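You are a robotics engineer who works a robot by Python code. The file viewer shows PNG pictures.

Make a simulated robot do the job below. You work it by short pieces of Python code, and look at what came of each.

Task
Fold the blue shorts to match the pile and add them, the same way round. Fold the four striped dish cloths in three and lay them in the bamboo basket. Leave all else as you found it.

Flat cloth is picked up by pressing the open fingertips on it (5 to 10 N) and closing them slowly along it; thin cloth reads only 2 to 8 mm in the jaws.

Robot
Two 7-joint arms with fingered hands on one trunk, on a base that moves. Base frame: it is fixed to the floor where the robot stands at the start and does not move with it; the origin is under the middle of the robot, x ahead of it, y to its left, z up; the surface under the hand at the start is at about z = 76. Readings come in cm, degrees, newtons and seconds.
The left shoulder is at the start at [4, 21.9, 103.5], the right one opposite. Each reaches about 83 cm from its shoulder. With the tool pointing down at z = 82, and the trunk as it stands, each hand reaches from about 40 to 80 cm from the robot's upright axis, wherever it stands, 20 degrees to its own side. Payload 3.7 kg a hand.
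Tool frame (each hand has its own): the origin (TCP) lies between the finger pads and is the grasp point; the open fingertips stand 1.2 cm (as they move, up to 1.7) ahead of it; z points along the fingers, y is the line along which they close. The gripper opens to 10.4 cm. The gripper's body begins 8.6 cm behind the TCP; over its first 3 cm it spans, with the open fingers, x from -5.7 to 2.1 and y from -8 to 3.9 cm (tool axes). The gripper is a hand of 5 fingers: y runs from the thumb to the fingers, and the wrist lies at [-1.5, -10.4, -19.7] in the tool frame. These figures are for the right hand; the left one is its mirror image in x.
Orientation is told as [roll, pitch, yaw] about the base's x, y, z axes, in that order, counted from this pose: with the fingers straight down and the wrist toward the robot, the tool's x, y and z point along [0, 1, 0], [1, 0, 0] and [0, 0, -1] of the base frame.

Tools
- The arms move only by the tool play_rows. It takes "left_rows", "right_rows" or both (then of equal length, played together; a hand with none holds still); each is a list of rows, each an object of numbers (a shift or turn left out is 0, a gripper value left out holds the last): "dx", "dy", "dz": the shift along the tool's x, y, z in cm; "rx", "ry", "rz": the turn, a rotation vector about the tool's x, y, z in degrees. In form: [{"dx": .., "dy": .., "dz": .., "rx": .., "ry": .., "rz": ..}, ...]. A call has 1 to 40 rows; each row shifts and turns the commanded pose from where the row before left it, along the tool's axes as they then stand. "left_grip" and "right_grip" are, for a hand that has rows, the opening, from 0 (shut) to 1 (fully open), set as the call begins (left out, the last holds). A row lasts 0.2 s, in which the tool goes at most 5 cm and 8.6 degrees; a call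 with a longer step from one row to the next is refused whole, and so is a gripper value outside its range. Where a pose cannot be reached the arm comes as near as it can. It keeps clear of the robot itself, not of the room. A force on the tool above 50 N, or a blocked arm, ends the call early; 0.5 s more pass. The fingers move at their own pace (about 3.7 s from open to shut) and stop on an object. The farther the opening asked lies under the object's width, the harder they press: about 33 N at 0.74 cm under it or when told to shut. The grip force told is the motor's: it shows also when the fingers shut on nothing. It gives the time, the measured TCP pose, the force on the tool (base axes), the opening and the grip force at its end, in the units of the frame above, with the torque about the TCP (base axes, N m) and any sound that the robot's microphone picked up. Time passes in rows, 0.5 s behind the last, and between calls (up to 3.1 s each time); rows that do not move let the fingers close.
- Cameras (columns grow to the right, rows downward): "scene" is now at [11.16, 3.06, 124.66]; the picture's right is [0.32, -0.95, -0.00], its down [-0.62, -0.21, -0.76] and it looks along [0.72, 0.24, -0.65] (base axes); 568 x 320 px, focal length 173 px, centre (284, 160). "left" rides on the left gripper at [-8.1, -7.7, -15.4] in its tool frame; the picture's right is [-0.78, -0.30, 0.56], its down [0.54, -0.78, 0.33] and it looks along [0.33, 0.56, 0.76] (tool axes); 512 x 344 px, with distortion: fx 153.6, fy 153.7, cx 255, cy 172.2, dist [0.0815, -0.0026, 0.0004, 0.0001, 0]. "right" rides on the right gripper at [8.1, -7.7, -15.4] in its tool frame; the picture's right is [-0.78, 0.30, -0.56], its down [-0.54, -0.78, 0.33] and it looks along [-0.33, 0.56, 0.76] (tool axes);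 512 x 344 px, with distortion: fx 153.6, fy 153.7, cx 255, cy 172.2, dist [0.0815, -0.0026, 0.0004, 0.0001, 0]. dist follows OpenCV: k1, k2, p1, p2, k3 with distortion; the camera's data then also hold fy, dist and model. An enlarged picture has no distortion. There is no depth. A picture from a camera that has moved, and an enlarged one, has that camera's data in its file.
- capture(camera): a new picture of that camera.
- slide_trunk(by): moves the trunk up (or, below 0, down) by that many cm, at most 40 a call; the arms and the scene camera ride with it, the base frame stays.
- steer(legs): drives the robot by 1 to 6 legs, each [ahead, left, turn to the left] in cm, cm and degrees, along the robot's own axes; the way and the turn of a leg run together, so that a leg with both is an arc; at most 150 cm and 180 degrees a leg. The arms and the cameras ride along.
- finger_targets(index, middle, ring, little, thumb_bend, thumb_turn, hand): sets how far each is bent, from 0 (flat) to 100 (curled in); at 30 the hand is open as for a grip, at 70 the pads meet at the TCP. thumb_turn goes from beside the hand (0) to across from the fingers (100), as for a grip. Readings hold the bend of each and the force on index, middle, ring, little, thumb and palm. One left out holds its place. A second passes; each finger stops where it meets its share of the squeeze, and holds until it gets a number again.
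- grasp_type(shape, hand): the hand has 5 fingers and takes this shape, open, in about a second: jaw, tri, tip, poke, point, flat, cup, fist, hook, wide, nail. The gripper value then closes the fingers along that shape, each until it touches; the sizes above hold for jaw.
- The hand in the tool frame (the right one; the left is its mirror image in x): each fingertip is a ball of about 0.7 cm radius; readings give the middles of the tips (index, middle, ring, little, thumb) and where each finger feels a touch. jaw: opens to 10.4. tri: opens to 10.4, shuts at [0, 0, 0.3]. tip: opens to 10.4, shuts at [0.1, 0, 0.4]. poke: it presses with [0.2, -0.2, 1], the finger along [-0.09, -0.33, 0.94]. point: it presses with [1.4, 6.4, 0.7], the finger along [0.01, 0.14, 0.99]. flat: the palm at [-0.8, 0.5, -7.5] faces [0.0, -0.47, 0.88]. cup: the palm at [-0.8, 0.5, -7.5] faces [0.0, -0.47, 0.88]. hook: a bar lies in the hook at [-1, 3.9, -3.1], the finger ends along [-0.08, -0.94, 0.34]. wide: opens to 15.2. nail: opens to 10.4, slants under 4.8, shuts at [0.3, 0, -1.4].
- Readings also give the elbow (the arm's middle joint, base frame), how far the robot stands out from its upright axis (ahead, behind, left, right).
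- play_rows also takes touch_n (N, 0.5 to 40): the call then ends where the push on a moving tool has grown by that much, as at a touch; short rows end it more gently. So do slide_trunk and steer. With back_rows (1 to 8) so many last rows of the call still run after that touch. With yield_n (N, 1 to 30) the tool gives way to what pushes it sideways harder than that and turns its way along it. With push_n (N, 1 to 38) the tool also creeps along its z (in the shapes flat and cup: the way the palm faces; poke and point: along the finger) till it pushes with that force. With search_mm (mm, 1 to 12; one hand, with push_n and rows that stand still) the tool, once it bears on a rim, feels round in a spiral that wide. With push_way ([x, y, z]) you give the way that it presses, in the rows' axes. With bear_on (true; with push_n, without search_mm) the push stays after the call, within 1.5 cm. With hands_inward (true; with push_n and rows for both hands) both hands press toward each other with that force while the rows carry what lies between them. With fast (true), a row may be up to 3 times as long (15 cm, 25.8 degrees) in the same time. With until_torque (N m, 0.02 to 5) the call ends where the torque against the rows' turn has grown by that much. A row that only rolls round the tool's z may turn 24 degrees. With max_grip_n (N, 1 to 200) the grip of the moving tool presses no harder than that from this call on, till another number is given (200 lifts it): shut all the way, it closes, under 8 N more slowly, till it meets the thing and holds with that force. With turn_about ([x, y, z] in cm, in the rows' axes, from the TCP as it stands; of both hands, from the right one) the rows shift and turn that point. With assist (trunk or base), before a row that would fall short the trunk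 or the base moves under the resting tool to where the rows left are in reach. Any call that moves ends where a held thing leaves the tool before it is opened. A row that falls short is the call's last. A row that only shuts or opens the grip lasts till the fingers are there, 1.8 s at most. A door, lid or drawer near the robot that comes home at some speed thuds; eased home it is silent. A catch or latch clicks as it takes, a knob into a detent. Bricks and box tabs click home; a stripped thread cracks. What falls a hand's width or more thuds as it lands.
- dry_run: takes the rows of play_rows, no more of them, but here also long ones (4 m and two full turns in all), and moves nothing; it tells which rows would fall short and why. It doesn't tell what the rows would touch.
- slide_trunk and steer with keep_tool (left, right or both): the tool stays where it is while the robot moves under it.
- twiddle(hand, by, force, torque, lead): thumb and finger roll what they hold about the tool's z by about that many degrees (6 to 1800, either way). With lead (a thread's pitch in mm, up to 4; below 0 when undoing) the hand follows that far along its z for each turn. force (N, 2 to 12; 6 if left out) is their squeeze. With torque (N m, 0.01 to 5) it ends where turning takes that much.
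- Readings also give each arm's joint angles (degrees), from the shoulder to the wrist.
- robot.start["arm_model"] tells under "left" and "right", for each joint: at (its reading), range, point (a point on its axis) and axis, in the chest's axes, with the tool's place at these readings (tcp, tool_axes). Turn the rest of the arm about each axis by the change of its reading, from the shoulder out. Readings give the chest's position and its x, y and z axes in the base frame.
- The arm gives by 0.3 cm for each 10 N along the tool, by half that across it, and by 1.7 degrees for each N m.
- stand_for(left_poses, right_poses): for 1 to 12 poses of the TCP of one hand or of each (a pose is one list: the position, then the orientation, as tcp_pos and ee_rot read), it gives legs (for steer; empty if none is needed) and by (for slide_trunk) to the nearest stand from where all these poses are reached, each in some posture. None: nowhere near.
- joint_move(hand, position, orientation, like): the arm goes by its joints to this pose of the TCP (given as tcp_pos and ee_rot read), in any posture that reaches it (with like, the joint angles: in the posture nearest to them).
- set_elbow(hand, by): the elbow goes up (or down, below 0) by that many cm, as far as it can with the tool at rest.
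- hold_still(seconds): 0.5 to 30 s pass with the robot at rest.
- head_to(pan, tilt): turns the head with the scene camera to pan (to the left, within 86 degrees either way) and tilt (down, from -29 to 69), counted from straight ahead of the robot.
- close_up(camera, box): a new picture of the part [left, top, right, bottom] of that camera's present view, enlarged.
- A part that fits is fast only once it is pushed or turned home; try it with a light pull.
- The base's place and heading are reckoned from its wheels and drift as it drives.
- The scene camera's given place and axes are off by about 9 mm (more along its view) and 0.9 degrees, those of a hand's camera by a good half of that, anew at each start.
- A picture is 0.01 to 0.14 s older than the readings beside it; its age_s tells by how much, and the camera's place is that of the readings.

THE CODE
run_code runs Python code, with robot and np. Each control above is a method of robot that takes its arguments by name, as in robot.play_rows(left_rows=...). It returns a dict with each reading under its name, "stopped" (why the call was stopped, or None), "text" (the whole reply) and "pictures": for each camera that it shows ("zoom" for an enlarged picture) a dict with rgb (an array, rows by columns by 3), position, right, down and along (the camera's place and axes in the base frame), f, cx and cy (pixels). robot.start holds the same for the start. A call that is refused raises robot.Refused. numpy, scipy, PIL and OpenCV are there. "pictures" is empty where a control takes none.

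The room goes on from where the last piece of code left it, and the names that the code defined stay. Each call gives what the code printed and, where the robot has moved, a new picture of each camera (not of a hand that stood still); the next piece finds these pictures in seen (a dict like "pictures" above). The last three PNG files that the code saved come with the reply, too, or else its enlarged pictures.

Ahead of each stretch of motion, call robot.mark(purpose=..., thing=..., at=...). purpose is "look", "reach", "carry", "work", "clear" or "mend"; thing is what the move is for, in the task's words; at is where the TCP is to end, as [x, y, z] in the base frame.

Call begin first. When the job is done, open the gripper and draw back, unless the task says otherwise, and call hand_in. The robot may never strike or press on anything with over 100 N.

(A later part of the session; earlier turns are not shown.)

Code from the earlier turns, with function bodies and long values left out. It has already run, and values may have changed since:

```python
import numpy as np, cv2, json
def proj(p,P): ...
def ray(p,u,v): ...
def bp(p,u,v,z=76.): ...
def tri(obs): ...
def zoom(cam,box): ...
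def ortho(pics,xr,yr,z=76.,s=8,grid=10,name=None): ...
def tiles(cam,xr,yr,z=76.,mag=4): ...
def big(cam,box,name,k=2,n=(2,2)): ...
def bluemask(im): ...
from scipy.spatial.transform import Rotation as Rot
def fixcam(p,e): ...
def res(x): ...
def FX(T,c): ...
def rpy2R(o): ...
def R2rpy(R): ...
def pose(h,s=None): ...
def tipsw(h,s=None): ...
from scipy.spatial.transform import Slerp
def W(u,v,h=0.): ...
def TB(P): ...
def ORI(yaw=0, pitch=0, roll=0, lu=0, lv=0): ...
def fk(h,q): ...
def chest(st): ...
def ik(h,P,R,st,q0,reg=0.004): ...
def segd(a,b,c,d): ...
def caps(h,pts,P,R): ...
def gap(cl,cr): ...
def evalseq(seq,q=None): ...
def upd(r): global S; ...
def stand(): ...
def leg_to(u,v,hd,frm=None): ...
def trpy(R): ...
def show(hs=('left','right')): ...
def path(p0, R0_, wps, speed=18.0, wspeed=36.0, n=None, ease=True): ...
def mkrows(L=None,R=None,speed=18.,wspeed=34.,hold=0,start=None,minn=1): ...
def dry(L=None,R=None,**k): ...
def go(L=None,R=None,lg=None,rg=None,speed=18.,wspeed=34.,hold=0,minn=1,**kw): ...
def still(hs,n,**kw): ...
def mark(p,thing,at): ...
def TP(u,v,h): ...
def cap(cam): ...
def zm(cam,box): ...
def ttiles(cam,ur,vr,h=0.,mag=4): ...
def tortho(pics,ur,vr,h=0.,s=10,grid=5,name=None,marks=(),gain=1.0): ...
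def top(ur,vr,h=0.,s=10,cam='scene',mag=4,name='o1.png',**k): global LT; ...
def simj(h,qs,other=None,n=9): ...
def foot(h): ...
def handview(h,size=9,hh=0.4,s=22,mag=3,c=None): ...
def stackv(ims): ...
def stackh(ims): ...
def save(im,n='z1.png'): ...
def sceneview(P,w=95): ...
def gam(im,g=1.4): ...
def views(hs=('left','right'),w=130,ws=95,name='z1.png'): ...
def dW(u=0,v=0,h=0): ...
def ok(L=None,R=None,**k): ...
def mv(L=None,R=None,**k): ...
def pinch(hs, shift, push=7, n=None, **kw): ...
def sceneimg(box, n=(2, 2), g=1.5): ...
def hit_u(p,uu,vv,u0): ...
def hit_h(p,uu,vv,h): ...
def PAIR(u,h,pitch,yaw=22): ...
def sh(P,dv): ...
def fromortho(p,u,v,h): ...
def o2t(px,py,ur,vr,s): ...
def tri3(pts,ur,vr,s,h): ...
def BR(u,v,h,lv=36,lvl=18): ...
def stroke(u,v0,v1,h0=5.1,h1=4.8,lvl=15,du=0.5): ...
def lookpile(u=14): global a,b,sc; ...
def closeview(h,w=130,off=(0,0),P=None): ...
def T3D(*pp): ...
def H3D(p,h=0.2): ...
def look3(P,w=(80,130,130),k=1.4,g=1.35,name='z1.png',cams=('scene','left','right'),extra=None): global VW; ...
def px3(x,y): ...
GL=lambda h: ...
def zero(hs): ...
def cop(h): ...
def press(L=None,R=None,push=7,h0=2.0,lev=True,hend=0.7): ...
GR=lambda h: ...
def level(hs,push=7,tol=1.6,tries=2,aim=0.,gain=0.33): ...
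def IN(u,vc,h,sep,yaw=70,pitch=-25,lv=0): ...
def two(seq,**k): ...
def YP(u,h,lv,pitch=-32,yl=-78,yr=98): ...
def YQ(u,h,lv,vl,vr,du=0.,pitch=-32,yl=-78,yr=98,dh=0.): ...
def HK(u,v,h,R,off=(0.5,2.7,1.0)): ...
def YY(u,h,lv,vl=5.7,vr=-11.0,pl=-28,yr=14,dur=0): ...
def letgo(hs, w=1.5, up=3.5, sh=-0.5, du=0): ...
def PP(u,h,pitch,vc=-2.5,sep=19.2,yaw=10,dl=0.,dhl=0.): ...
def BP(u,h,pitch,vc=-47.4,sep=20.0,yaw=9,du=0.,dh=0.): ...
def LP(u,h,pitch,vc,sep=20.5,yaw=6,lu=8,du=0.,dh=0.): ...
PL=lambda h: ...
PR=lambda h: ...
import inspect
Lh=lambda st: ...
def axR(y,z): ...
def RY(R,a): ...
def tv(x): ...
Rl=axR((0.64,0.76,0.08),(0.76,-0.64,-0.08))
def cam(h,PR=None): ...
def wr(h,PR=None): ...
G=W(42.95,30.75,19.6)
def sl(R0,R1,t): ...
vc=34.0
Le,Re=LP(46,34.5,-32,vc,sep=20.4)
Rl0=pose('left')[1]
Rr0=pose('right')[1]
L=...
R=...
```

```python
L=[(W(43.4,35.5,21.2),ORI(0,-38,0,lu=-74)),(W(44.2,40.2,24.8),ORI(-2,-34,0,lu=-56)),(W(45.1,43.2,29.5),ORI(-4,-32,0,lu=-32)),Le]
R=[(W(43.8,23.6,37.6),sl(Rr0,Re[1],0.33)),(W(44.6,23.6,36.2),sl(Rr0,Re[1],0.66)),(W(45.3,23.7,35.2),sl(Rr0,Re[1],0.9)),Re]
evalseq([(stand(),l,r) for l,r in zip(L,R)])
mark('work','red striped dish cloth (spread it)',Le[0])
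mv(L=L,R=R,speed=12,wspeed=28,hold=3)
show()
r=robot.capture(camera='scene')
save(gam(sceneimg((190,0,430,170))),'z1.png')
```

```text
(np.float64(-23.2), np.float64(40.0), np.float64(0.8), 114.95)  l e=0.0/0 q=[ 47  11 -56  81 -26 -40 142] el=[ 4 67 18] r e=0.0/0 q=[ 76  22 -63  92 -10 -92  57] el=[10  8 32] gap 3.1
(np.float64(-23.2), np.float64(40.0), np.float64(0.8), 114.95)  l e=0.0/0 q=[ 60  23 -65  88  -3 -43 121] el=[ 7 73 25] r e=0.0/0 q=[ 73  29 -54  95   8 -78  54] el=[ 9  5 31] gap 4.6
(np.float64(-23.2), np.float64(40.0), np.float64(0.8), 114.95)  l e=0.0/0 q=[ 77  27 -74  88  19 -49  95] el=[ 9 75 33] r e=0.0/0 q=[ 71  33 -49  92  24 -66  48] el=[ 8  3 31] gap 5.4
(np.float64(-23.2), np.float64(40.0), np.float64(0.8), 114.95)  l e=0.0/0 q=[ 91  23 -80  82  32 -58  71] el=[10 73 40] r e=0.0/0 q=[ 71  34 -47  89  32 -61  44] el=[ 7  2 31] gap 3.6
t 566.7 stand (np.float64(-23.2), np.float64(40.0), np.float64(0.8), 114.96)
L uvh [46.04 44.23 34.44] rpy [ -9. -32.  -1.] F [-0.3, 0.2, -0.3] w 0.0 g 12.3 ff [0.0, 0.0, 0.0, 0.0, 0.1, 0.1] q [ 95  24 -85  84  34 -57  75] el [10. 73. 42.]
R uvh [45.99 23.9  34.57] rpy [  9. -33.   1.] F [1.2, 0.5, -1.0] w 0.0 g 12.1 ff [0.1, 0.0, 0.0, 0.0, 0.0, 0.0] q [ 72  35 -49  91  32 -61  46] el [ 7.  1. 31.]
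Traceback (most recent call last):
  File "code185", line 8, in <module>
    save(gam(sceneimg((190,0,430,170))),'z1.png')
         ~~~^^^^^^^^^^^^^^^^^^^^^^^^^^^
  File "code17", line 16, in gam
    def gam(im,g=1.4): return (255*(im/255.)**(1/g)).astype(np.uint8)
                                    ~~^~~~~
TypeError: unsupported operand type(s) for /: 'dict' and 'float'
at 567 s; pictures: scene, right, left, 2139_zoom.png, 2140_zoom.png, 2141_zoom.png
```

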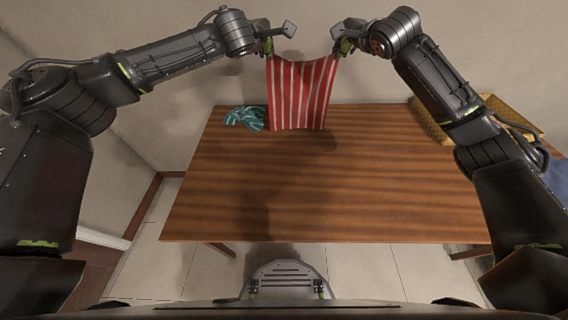

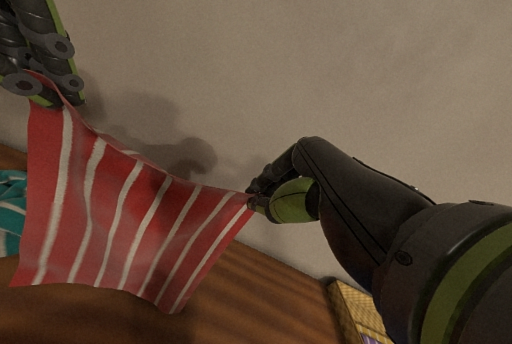

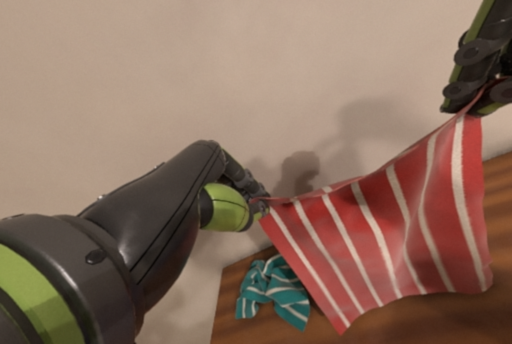

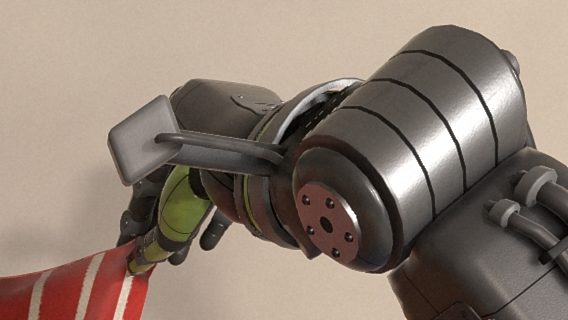

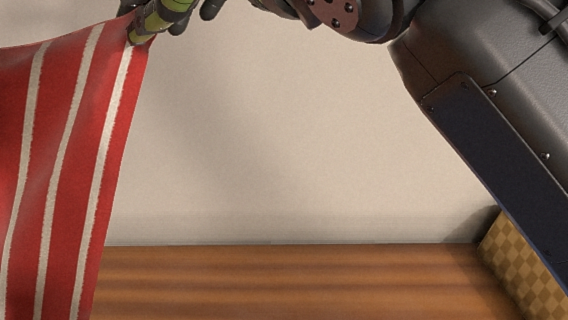

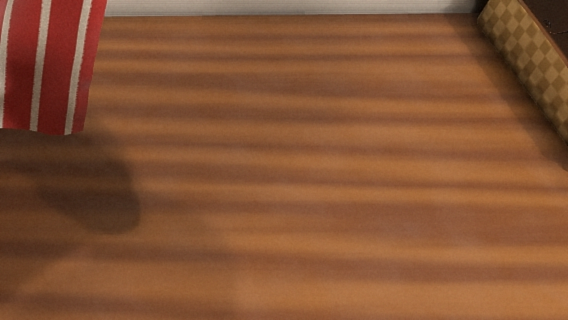

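```python
look3(W(47,34,20),w=(190,260,260),k=1.3,name='z1.png')
```

```text
at 568 s; pictures: z1.png
```

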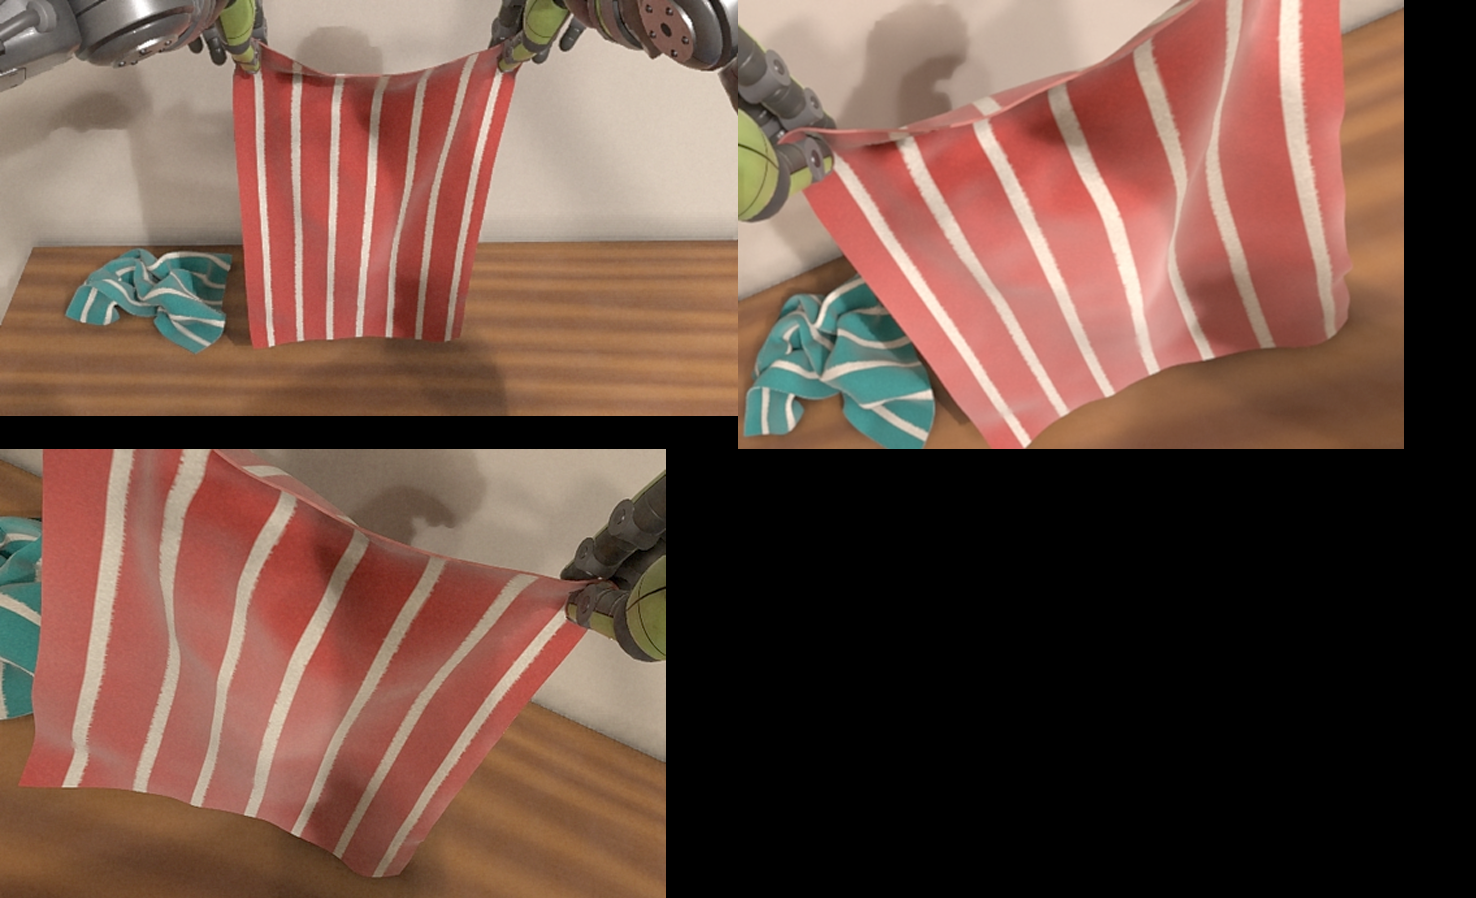

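```python
T3D((255,347),(20,786))
T3D((272,346),(1026,442),(73,786))
T3D((360,337),(1152,372),(255,814))
T3D((449,341),(1330,337),(381,876))
T3D((340,75),(985,115))
```

```text
[44.84 46.15  3.85] [0.01 0.01]
[45.84 44.26  3.07] [0.02 0.07 0.09]
[47.65 33.96  2.68] [0.04 0.22 0.18]
[46.45 23.68  3.04] [0.08 0.3  0.22]
[42.99 37.36 33.9 ] [0.01 0.01]
at 568 s; pictures: none, as the robot has not moved
```

```python
seq=[LP(u,h,p,vc,sep=s) for u,h,p,s in [(45.0,32.3,-32,20.8),(41.2,30.2,-32,20.9),(35.1,25.2,-32,20.9),(27.1,17.1,-33,20.9),(19.2,8.6,-34,20.9),(14.3,3.0,-34,20.9)]]
evalseq([(stand(),l,r) for l,r in seq])
mark('work','red striped dish cloth (lay it flat)',seq[-1][0][0])
two(seq,speed=13)
show()
top((5,52),(14,56),h=0.3,s=20,mag=4,name='o1.png');
```

```text
(np.float64(-23.2), np.float64(40.0), np.float64(0.8), 114.96)  l e=0.0/0 q=[ 92  25 -86  86  30 -56  77] el=[10 74 40] r e=0.0/0 q=[ 68  36 -49  92  31 -59  47] el=[ 6  1 30] gap 4.0
(np.float64(-23.2), np.float64(40.0), np.float64(0.8), 114.96)  l e=0.0/0 q=[ 90  28 -86  96  26 -62  83] el=[ 9 76 39] r e=0.0/0 q=[ 63  41 -49 103  27 -62  52] el=[ 4 -1 29] gap 4.1
(np.float64(-23.2), np.float64(40.0), np.float64(0.8), 114.96)  l e=0.0/0 q=[ 84  32 -88 111  16 -70  90] el=[ 8 78 36] r e=0.0/0 q=[ 52  47 -48 117  20 -63  61] el=[ 0 -4 26] gap 4.1
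(np.float64(-23.2), np.float64(40.0), np.float64(0.8), 114.96)  l e=0.0/0 q=[ 72  34 -95 124  -2 -80  99] el=[ 6 79 30] r e=0.0/0 q=[ 33  54 -49 131   0 -61  73] el=[-7 -6 22] gap 4.0
(np.float64(-23.2), np.float64(40.0), np.float64(0.8), 114.96)  l e=0.0/0 q=[  56   34 -103  127  -24  -88  104] el=[ 3 78 23] r e=0.0/0 q=[ 12  57 -54 134 -29 -58  88] el=[-14  -7  20] gap 4.0
(np.float64(-23.2), np.float64(40.0), np.float64(0.8), 114.96)  l e=0.0/0 q=[  44   33 -106  124  -38  -89  106] el=[-1 78 18] r e=0.0/0 q=[  1  56 -58 130 -47 -57  98] el=[-17  -7  20] gap 4.0
t 572.6 stand (np.float64(-23.2), np.float64(40.0), np.float64(0.8), 114.88)
L uvh [14.38 44.33  2.88] rpy [-10. -35.  -0.] F [-0.2, 0.0, 0.0] w 0.0 g 12.1 ff [0.0, 0.1, 0.1, 0.1, 0.0, 0.0] q [  52   30 -115  124  -35  -94  113] el [ 2. 77. 20.]
R uvh [14.22 23.54  3.07] rpy [ 10. -34.   1.] F [1.6, 0.9, -0.8] w 0.0 g 12.0 ff [0.0, 0.0, 0.0, 0.0, 0.0, 0.0] q [  0  56 -57 132 -47 -56  97] el [-17.  -7.  20.]
at 573 s; pictures: scene, right, left, o1.png
```

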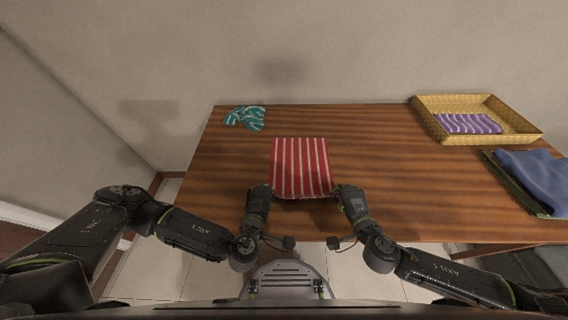

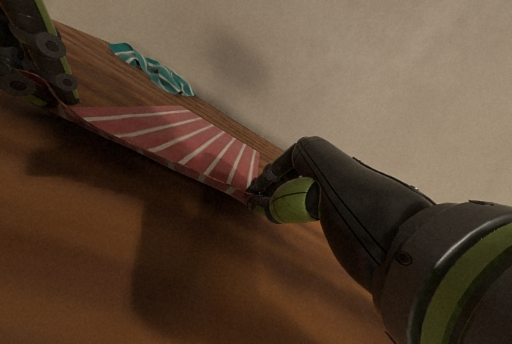

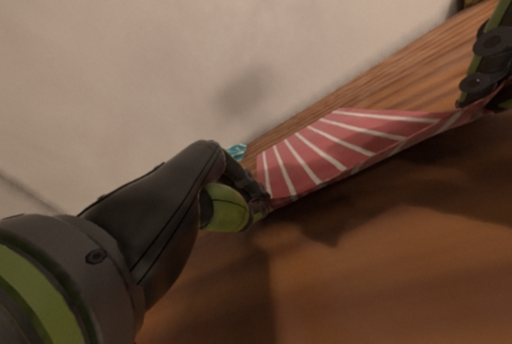

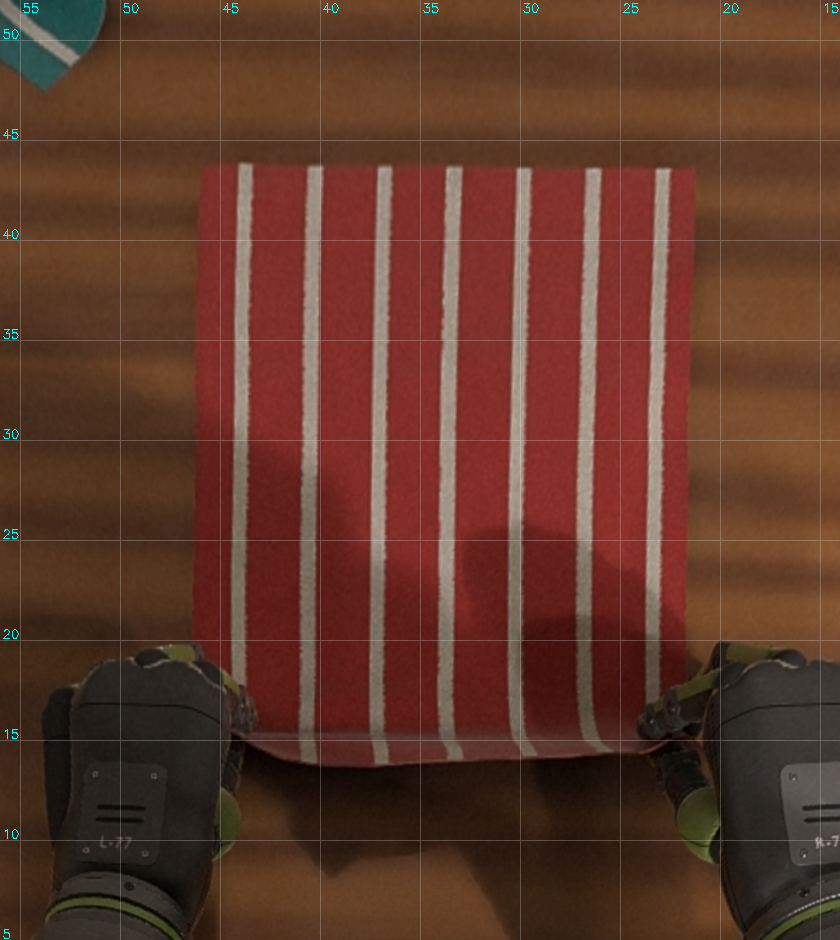

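```python
hs=('left','right')
mark('clear','red striped dish cloth',pose('left')[0]+dW(-1.5,0,4))
letgo(hs,w=1.6,sh=-0.2,up=4,du=-1.5)
show()
top((5,52),(14,56),h=0.3,s=20,mag=4,name='o1.png');
```

```text
t 576.1 stand (np.float64(-23.2), np.float64(40.0), np.float64(0.8), 114.98)
L uvh [12.8  44.34  6.76] rpy [-10. -35.  -0.] F [-0.3, 0.3, 0.0] w 1.65 g 0.1 ff [0.0, 0.1, 0.1, 0.0, 0.0, 0.0] q [  53   31 -114  132  -34 -100  108] el [ 2. 77. 21.]
R uvh [12.56 23.55  6.87] rpy [ 10. -34.   1.] F [1.4, 0.8, -0.8] w 1.6 g 0.0 ff [0.0, 0.0, 0.0, 0.0, 0.0, 0.0] q [ -2  59 -56 140 -44 -61  93] el [-18.  -8.  21.]
at 576 s; pictures: scene, right, left, o1.png
```

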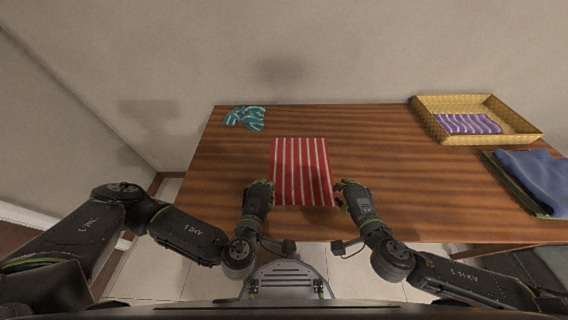

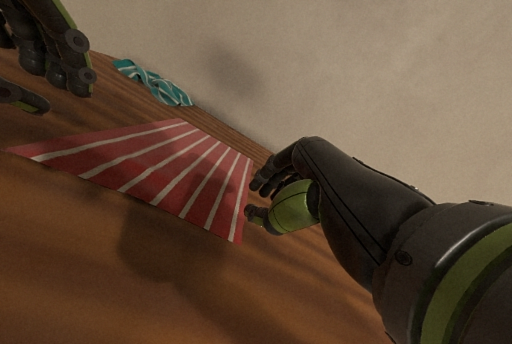

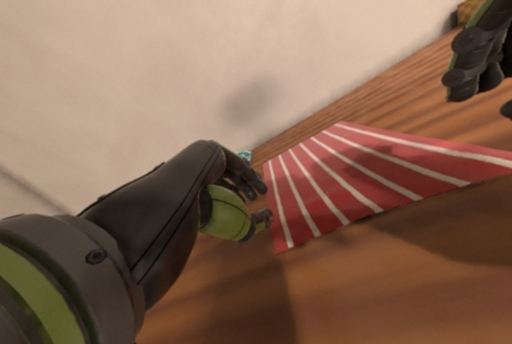

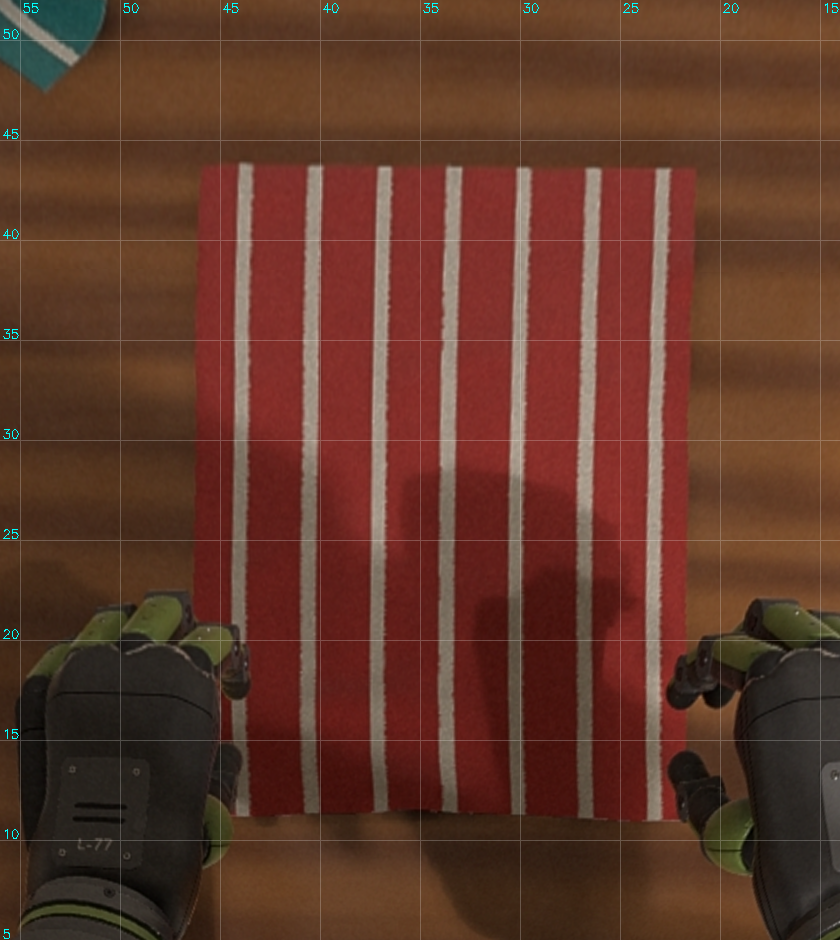

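```python
import dis,io,contextlib
def dd(f):
    s=[]
    for i in dis.get_instructions(f):
        if i.opname in('RESUME','PUSH_NULL','CACHE','NOP','POP_TOP','COPY_FREE_VARS','MAKE_CELL'): continue
        s.append(i.argrepr if i.argrepr else i.opname[:9].lower())
    return ' '.join(s)
print(dd(press)); print(); print(dd(PL)); print(dd(PR)); print(); print(dd(pinch)); print(); print(dd(level)); print(); print(dd(BP))
```

```text
<code object <lambda> at 0x7f2155bef2d0, file "code73", line 16> make_func f 'left' L build_tup 'right' R build_tup build_tup get_iter h X swap build_lis swap get_iter to L3 unpack_se h, X X to_bool to L2 to L1 h list_appe to L1 end_for hs h X go + NULL f L, h0 call f R, h0 call 8 ('speed',) call_kw zero + NULL hs call robot play_rows () 'touch_n' 2 build_map mkrows + NULL f L, hend call f R, hend call 3 ('speed',) call_kw dict_merg call_func r, r globals + NULL call 'S' store_sub still + NULL hs 4 push ('push_n',) call_kw lev to_bool to L4 level + NULL hs, push call None None swap swap X h reraise

W + NULL 24.3 43.4 h call ORI + NULL -7 -0.4 call build_tup return_va
W + NULL 24.1 23.2 h call ORI + NULL 7 -0.5 call build_tup return_va

max + NULL <code object <genexpr> at 0x7f215521d790, file "code38", line 6> make_func hs get_iter call call w max + NULL 3 int + NULL round + NULL w 2.8 / 0.2 / call call call m build_map a hs get_iter to L4 h isinstance + NULL shift dict call to_bool to L2 shift, h binary_su to L3 shift sh 'dy' sh, m / build_map build_lis m * 'dx' 0.0 build_map build_lis 3 * + a, h '_rows' + store_sub 0 a, h '_grip' + store_sub to L1 end_for upd + NULL robot play_rows () 'push_n' push build_map a dict_merg kw dict_merg call_func call return_va

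range + NULL tries 1 + call get_iter extended_ to L18 i hs get_iter h swap build_map swap get_iter to L3 h, h cop + NULL h call 1 binary_su aim - map_add to L2 end_for c h print + NULL '  cop' hs get_iter h swap build_map swap get_iter to L5 h, h cop + NULL h call tolist + NULL|self call map_add to L4 end_for swap h 'h' hs get_iter h swap build_lis swap get_iter to L7 h round + NULL float + NULL TB + NULL pose + NULL h call 0 binary_su call 2 binary_su call 2 call list_appe to L6 end_for swap h 'F' hs get_iter h swap build_lis swap get_iter to L9 h S h '_wrist_force' + binary_su 2 binary_su list_appe to L8 end_for swap h 'pitch' hs get_iter h swap build_lis swap get_iter to L11 h round + NULL float + NULL trpy + NULL pose + NULL h call 1 binary_su call 1 binary_su call 1 call list_appe to L10 end_for swap h call max + NULL <code object <genexpr> at 0x7f2155241130, file "code75", line 6> make_func c values + NULL|self call get_iter call call tol bool(<) to L12 i, tries bool(==) to L13 None upd + NULL robot play_rows () 'push_n' push build_map hs get_iter h swap build_map swap get_iter to L17 h, h '_rows' + 'rx' abs + NULL c, h binary_su call tol bool(>=) to L15 float + NULL np clip + NULL|self gain unary_neg c, h binary_su * -3.5 3.5 call call to L16 0.0 build_map 'dx' 0.0 build_map 'dx' 0.0 build_map build_lis map_add to L14 end_for swap h dict_merg call_func call gain 0.6 *= gain extended_ to L1 end_for None swap swap h reraise swap swap h reraise swap swap h reraise swap swap h reraise swap swap h reraise swap swap h reraise

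W + NULL u, du 2 / - vc, sep 2 / + h, dh 2 / - call ORI + NULL yaw unary_neg 0 0 pitch ('lv',) call_kw build_tup W + NULL u, du 2 / + vc, sep 2 / - h, dh 2 / + call ORI + NULL yaw 0 0 pitch ('lv',) call_kw build_tup build_tup return_va
at 576 s; pictures: none, as the robot has not moved
```

```python
PL=lambda h:(W(22.7,44.25,h),ORI(-7,-0.4)); PR=lambda h:(W(22.45,23.8,h),ORI(7,-0.5))
mid=((W(18,44.3,6.3),ORI(-6.5,-16,0,lu=-4)),(W(17.8,23.7,6.3),ORI(6.5,-16,0,lu=4)))
evalseq([(stand(),)+mid,(stand(),PL(3),PR(3)),(stand(),PL(1),PR(1))])
mark('reach','red striped dish cloth, third line',PL(1.1)[0])
two([mid,(PL(2.6),PR(2.6))],lg=0.36,rg=0.36,speed=14)
press(PL,PR,push=7,h0=1.9,lev=False)
level(hs,7,tol=1.9,tries=1,gain=0.2)
show()
views()
```

```text
(np.float64(-23.2), np.float64(40.0), np.float64(0.8), 114.98)  l e=0.0/0 q=[  63   33 -100  127    3  -85   98] el=[ 5 78 26] r e=0.0/0 q=[ 22  55 -55 135   1 -67  70] el=[-10  -7  21] gap 2.5
(np.float64(-23.2), np.float64(40.0), np.float64(0.8), 114.98)  l e=0.0/0 q=[ 67  28 -95 109  28 -75  83] el=[ 7 75 27] r e=0.0/0 q=[ 36  46 -56 117  24 -74  55] el=[-4 -3 20] gap -0.1
(np.float64(-23.2), np.float64(40.0), np.float64(0.8), 114.98)  l e=0.0/0 q=[ 65  28 -95 107  26 -73  83] el=[ 6 75 26] r e=0.0/0 q=[ 34  45 -58 115  22 -71  55] el=[-5 -3 20] gap -0.1
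  cop {'left': [0.5, -1.4], 'right': [-0.1, -2.9]} h [1.04, 1.32] F [7.1, 8.8] pitch [-0.6, -0.7]
  cop {'left': [0.6, 0.0], 'right': [-0.3, 1.5]} h [1.02, 1.28] F [7.4, 6.4] pitch [-0.8, -0.5]
t 582.1 stand (np.float64(-23.2), np.float64(40.0), np.float64(0.8), 114.98)
L uvh [22.81 44.17  1.02] rpy [ 0. -1. -7.] F [-0.5, -0.9, 7.4] w 3.81 g 0.0 ff [0.0, 0.0, 0.0, 0.1, 0.1, 0.0] q [ 67  28 -98 108  26 -73  86] el [ 7. 75. 27.]
R uvh [22.59 23.78  1.28] rpy [ 0. -0.  7.] F [0.1, 0.6, 6.4] w 3.86 g 0.1 ff [0.0, 0.0, 0.0, 0.0, 0.0, 0.1] q [ 34  45 -57 116  22 -72  56] el [-4. -3. 20.]
at 582 s; pictures: scene, right, left, z1.png
```

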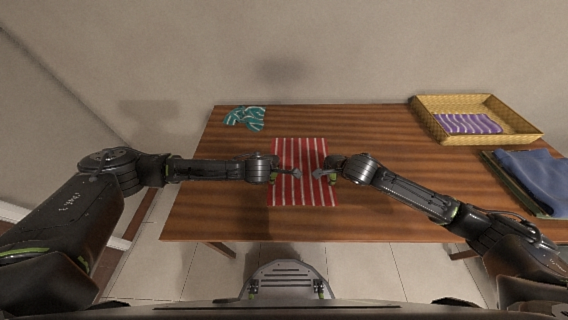

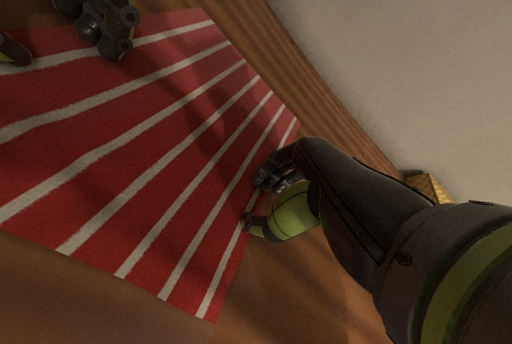

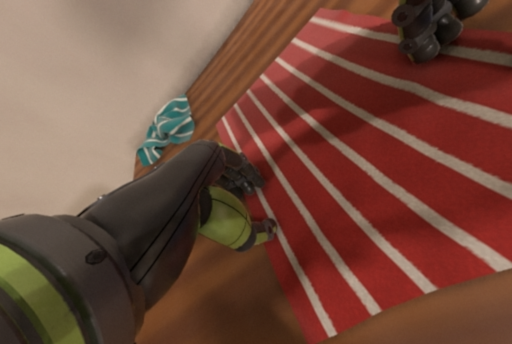

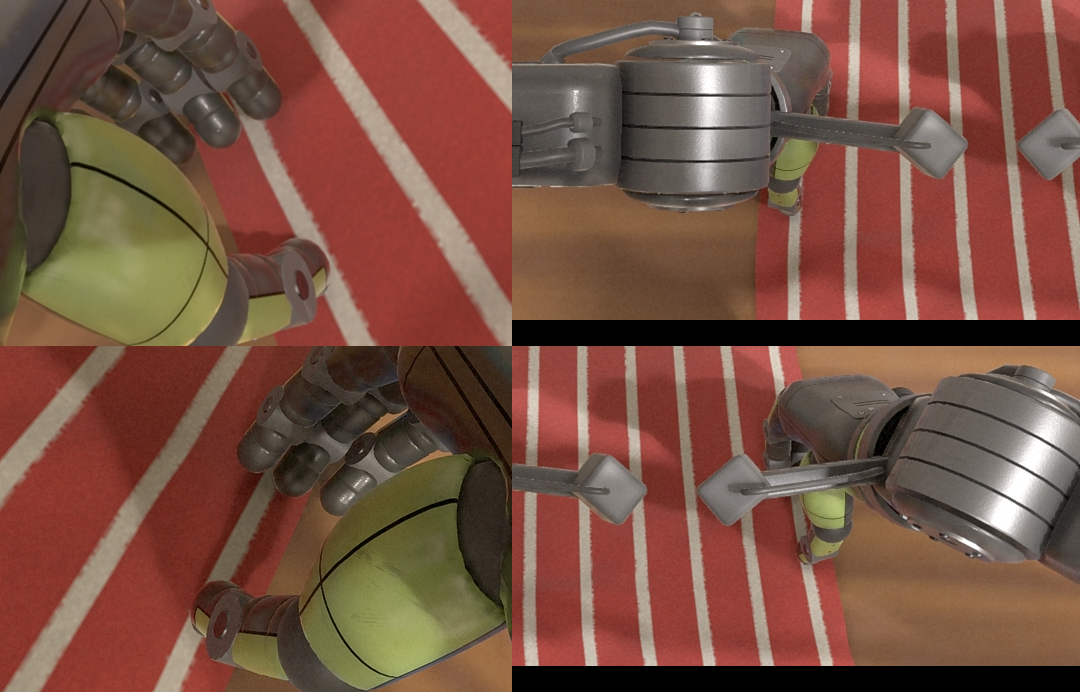

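```python
pinch(hs,0,push=7,max_grip_n=12)
show()
views()
```

```text
t 586.3 stand (np.float64(-23.2), np.float64(40.0), np.float64(0.8), 114.98)
L uvh [22.79 44.14  1.06] rpy [-0. -1. -7.] F [-0.1, -1.3, 7.5] w 0.0 g 12.0 ff [0.0, 0.0, 0.0, 0.0, 0.0, 0.0] q [ 67  28 -98 108  26 -73  86] el [ 7. 75. 27.]
R uvh [22.52 23.83  1.34] rpy [ 0. -0.  7.] F [-0.6, 0.7, 5.6] w 0.0 g 12.2 ff [0.1, 0.1, 0.1, 0.0, 0.0, 0.1] q [ 34  45 -57 116  23 -72  56] el [-4. -3. 20.]
at 586 s; pictures: scene, right, left, z1.png
```

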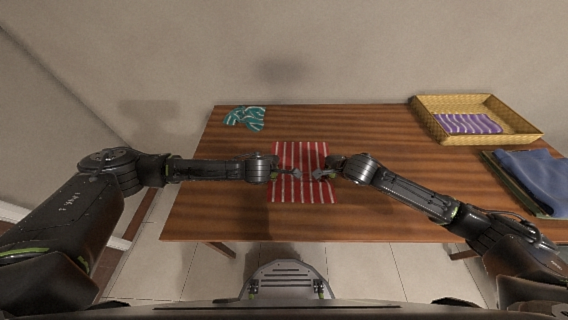

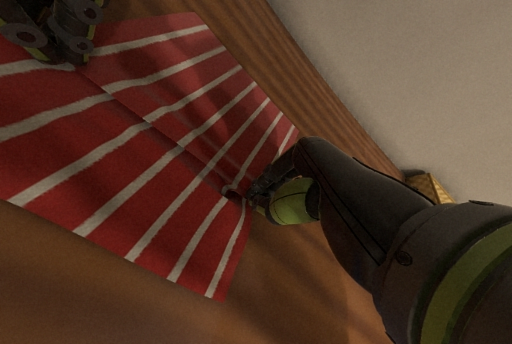

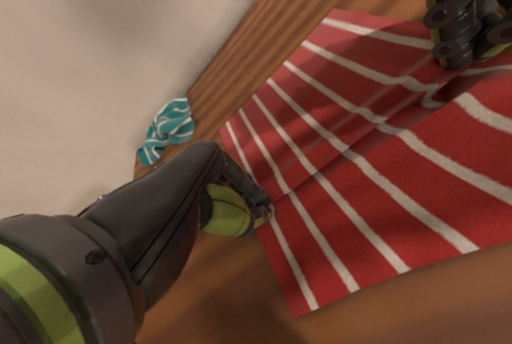

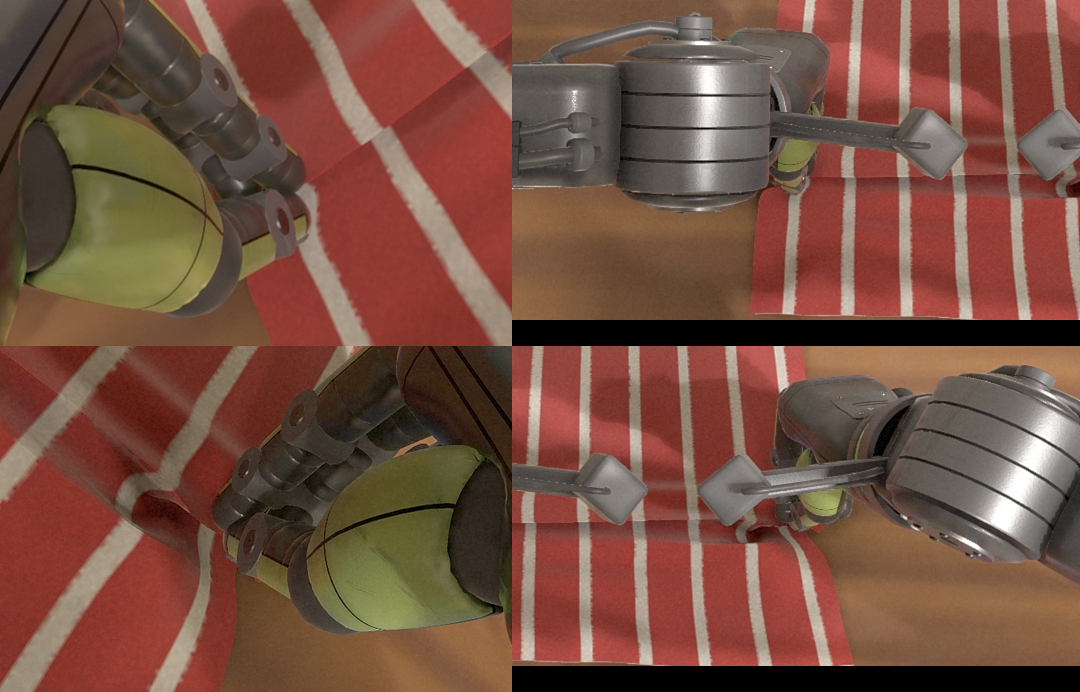

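```python
vc=34.0
mark('carry','red striped dish cloth',BP(40.3,31.8,-22,vc=36)[0][0])
two([BP(22.8,5.0,-1.5,vc=vc,sep=20.4,yaw=7.5)],speed=8)
show()
views()
```

```text
t 587.4 stand (np.float64(-23.2), np.float64(40.0), np.float64(0.8), 114.99)
L uvh [22.78 44.26  4.61] rpy [ 0. -1. -7.] F [-0.2, -0.1, 0.1] w 0.0 g 12.0 ff [0.1, 0.0, 0.0, 0.0, 0.0, 0.1] q [ 70  29 -95 112  30 -77  84] el [ 7. 76. 29.]
R uvh [22.73 23.75  4.65] rpy [-0. -1.  7.] F [0.1, 0.5, -0.5] w 0.0 g 12.3 ff [0.0, 0.1, 0.1, 0.1, 0.0, 0.0] q [ 37  46 -56 120  25 -76  54] el [-4. -3. 21.]
at 588 s; pictures: scene, right, left, z1.png
```

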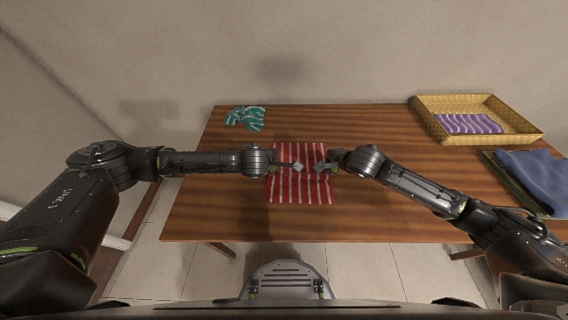

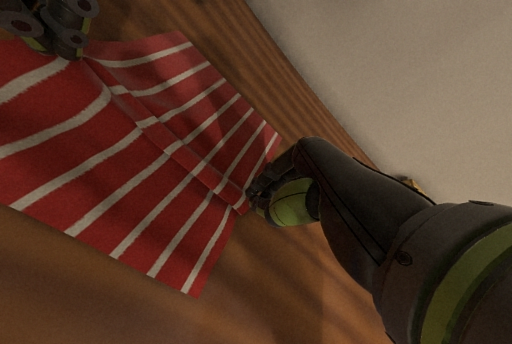

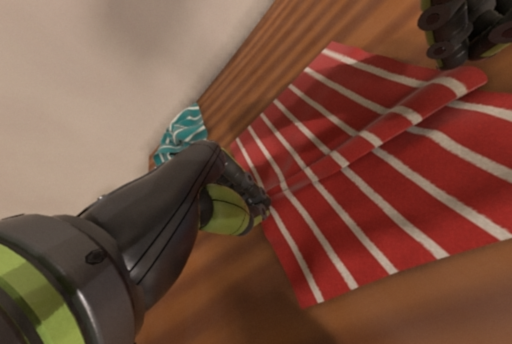

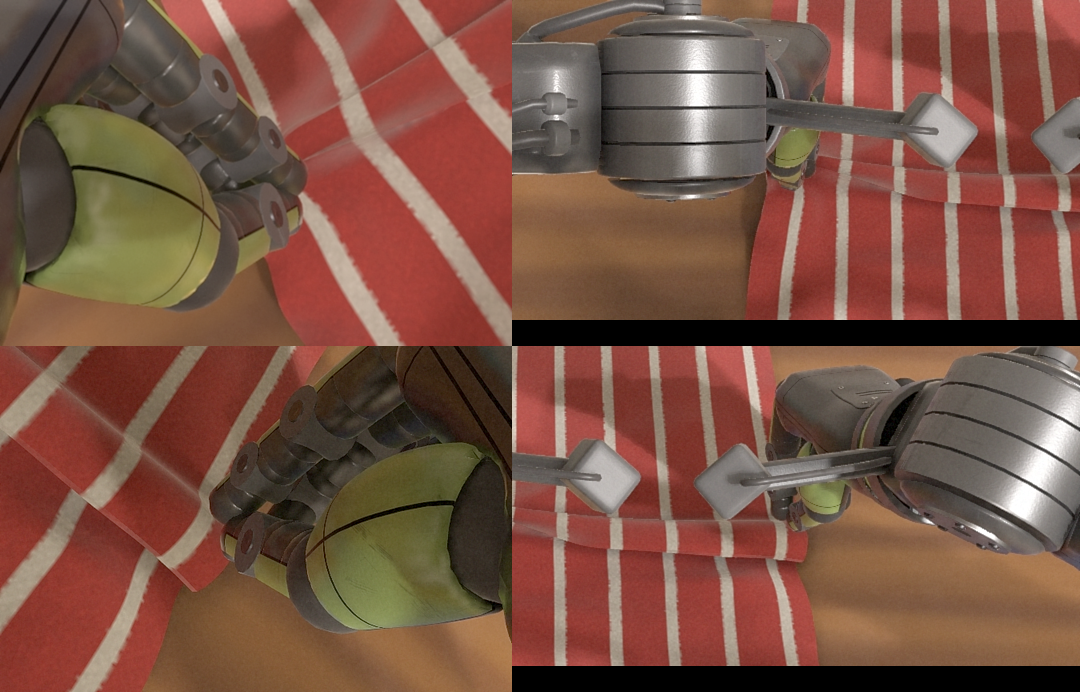

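```python
look3(W(22,25,0.8),w=(50,70,110),k=1.3,name='z1.png')
```

```text
at 589 s; pictures: z1.png
```

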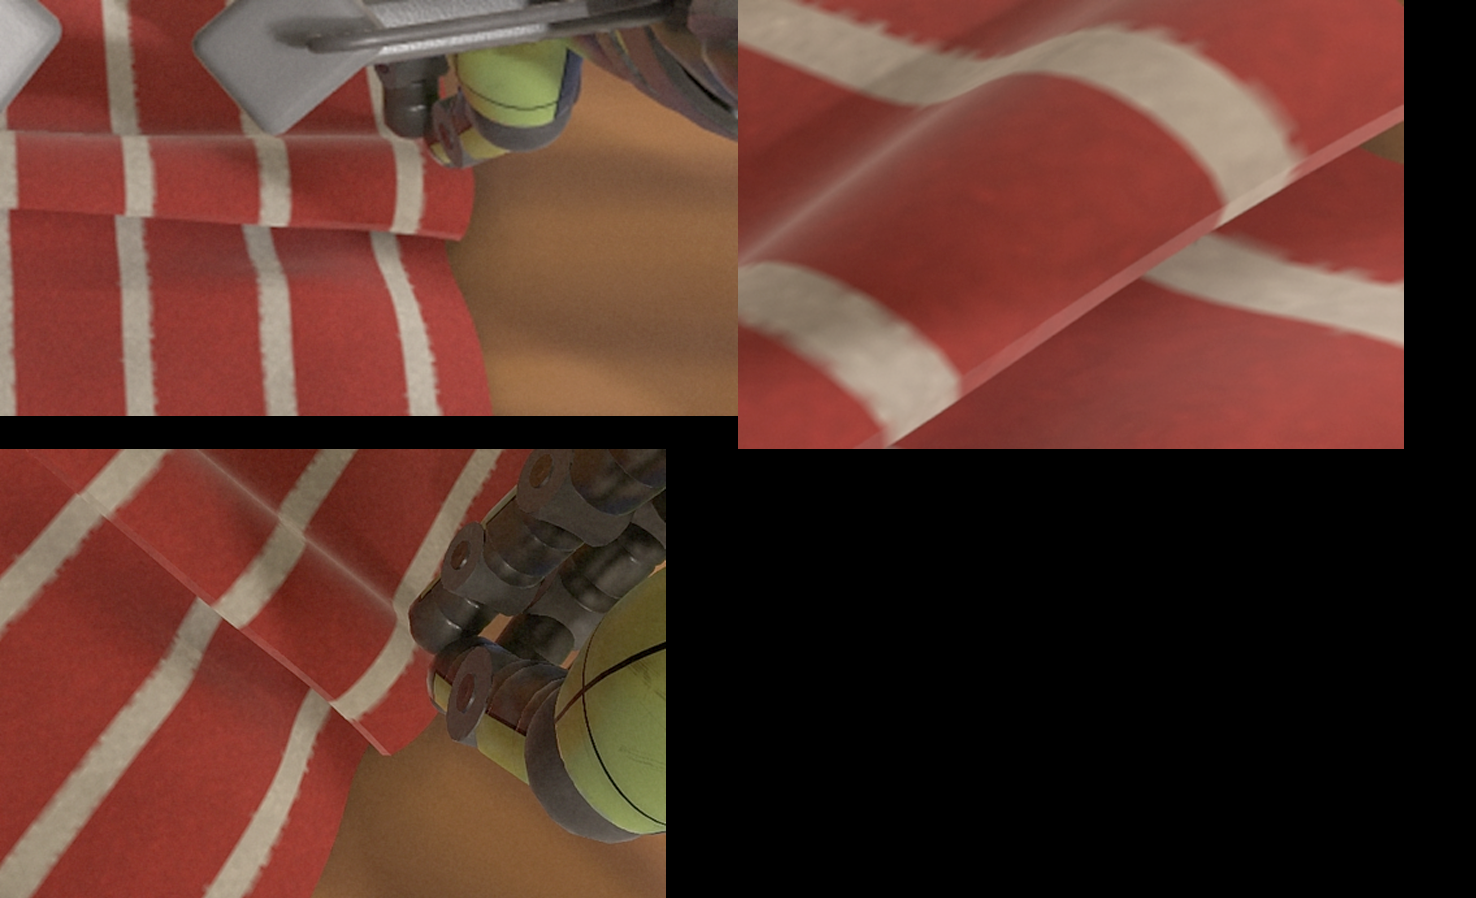

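```python
T3D((460,240),(388,753))
T3D((405,233),(343,710))
T3D((276,226),(226,616))
T3D((140,216),(90,503))
T3D((266,137),(291,524))
T3D((398,138),(401,608))
top((8,46),(16,52),h=0.3,s=22,mag=4,name='o1.png');
```

```text
[21.89 22.39 -0.55] [0.06 0.06]
[22.3  23.72 -0.96] [0. 0.]
[22.04 27.38 -0.13] [0.12 0.12]
[21.32 31.14  1.76] [0.15 0.15]
[24.63 27.42  0.24] [0.16 0.16]
[27.47 22.53 -4.38] [0.01 0.01]
at 589 s; pictures: o1.png
```

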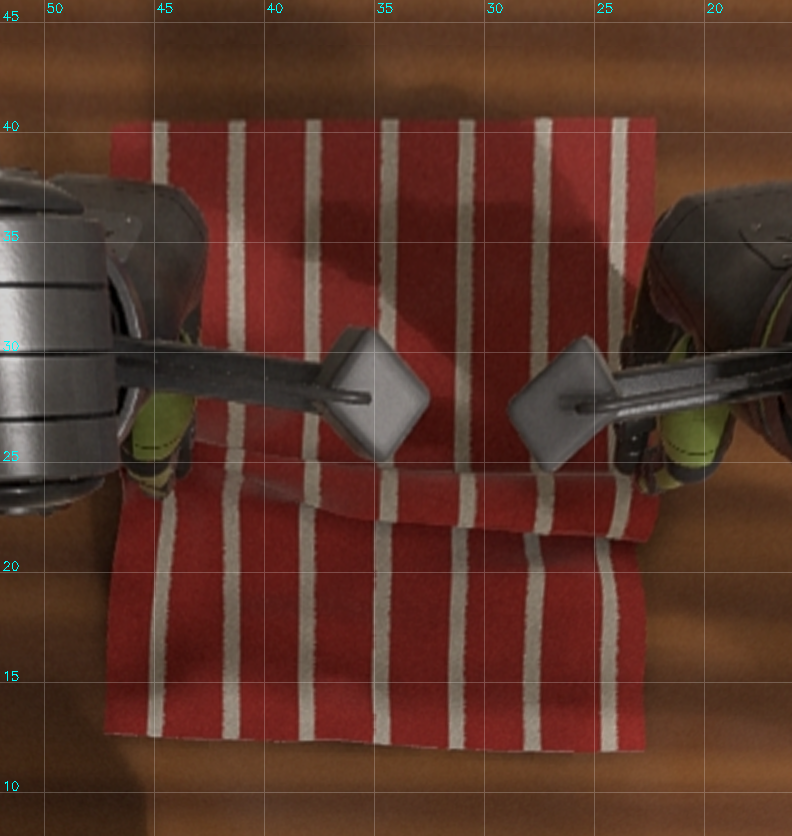

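```python
T3D((405,233),(1262,190),(343,710))
T3D((276,226),(925,408),(226,616))
T3D((398,138),(945,85))
T3D((402,165),(1085,50))
print(np.round([TB(p) for p in tipsw('right')],2))
```

```text
[21.19 24.34  1.14] [0.13 0.11 0.23]
[21.11 27.7   1.67] [0.16 0.06 0.21]
[24.54 23.79  0.17] [0.01 0.01]
[22.92 24.17  1.7 ] [0.17 0.17]
[[23.07 24.47  4.16]
 [22.95 22.79  4.29]
 [23.29 21.11  4.67]
 [23.52 19.48  5.88]
 [22.55 23.62  4.44]]
at 589 s; pictures: none, as the robot has not moved
```

```python
Rr=ORI(9,-3)
P=W(23.0,24.75,1.5)
mark('mend','red striped dish cloth, missed pinch',P)
mv(R=[(W(23.0,24.5,4.0),Rr)],rg=0.39,minn=5)
mv(R=[(P,Rr)],speed=5)
show(('right',))
look3(W(22,25,0.8),w=(50,70,110),k=1.3,name='z1.png')
```

```text
t 591.4 stand (np.float64(-23.2), np.float64(40.0), np.float64(0.8), 114.99)
R uvh [23.   24.75  1.54] rpy [-0. -3.  9.] F [0.0, 0.4, -0.4] w 3.92 g 0.1 ff [0.1, 0.1, 0.0, 0.0, 0.1, 0.1] q [ 33  44 -57 117  20 -71  55] el [-5. -3. 19.]
at 591 s; pictures: scene, right, z1.png
```

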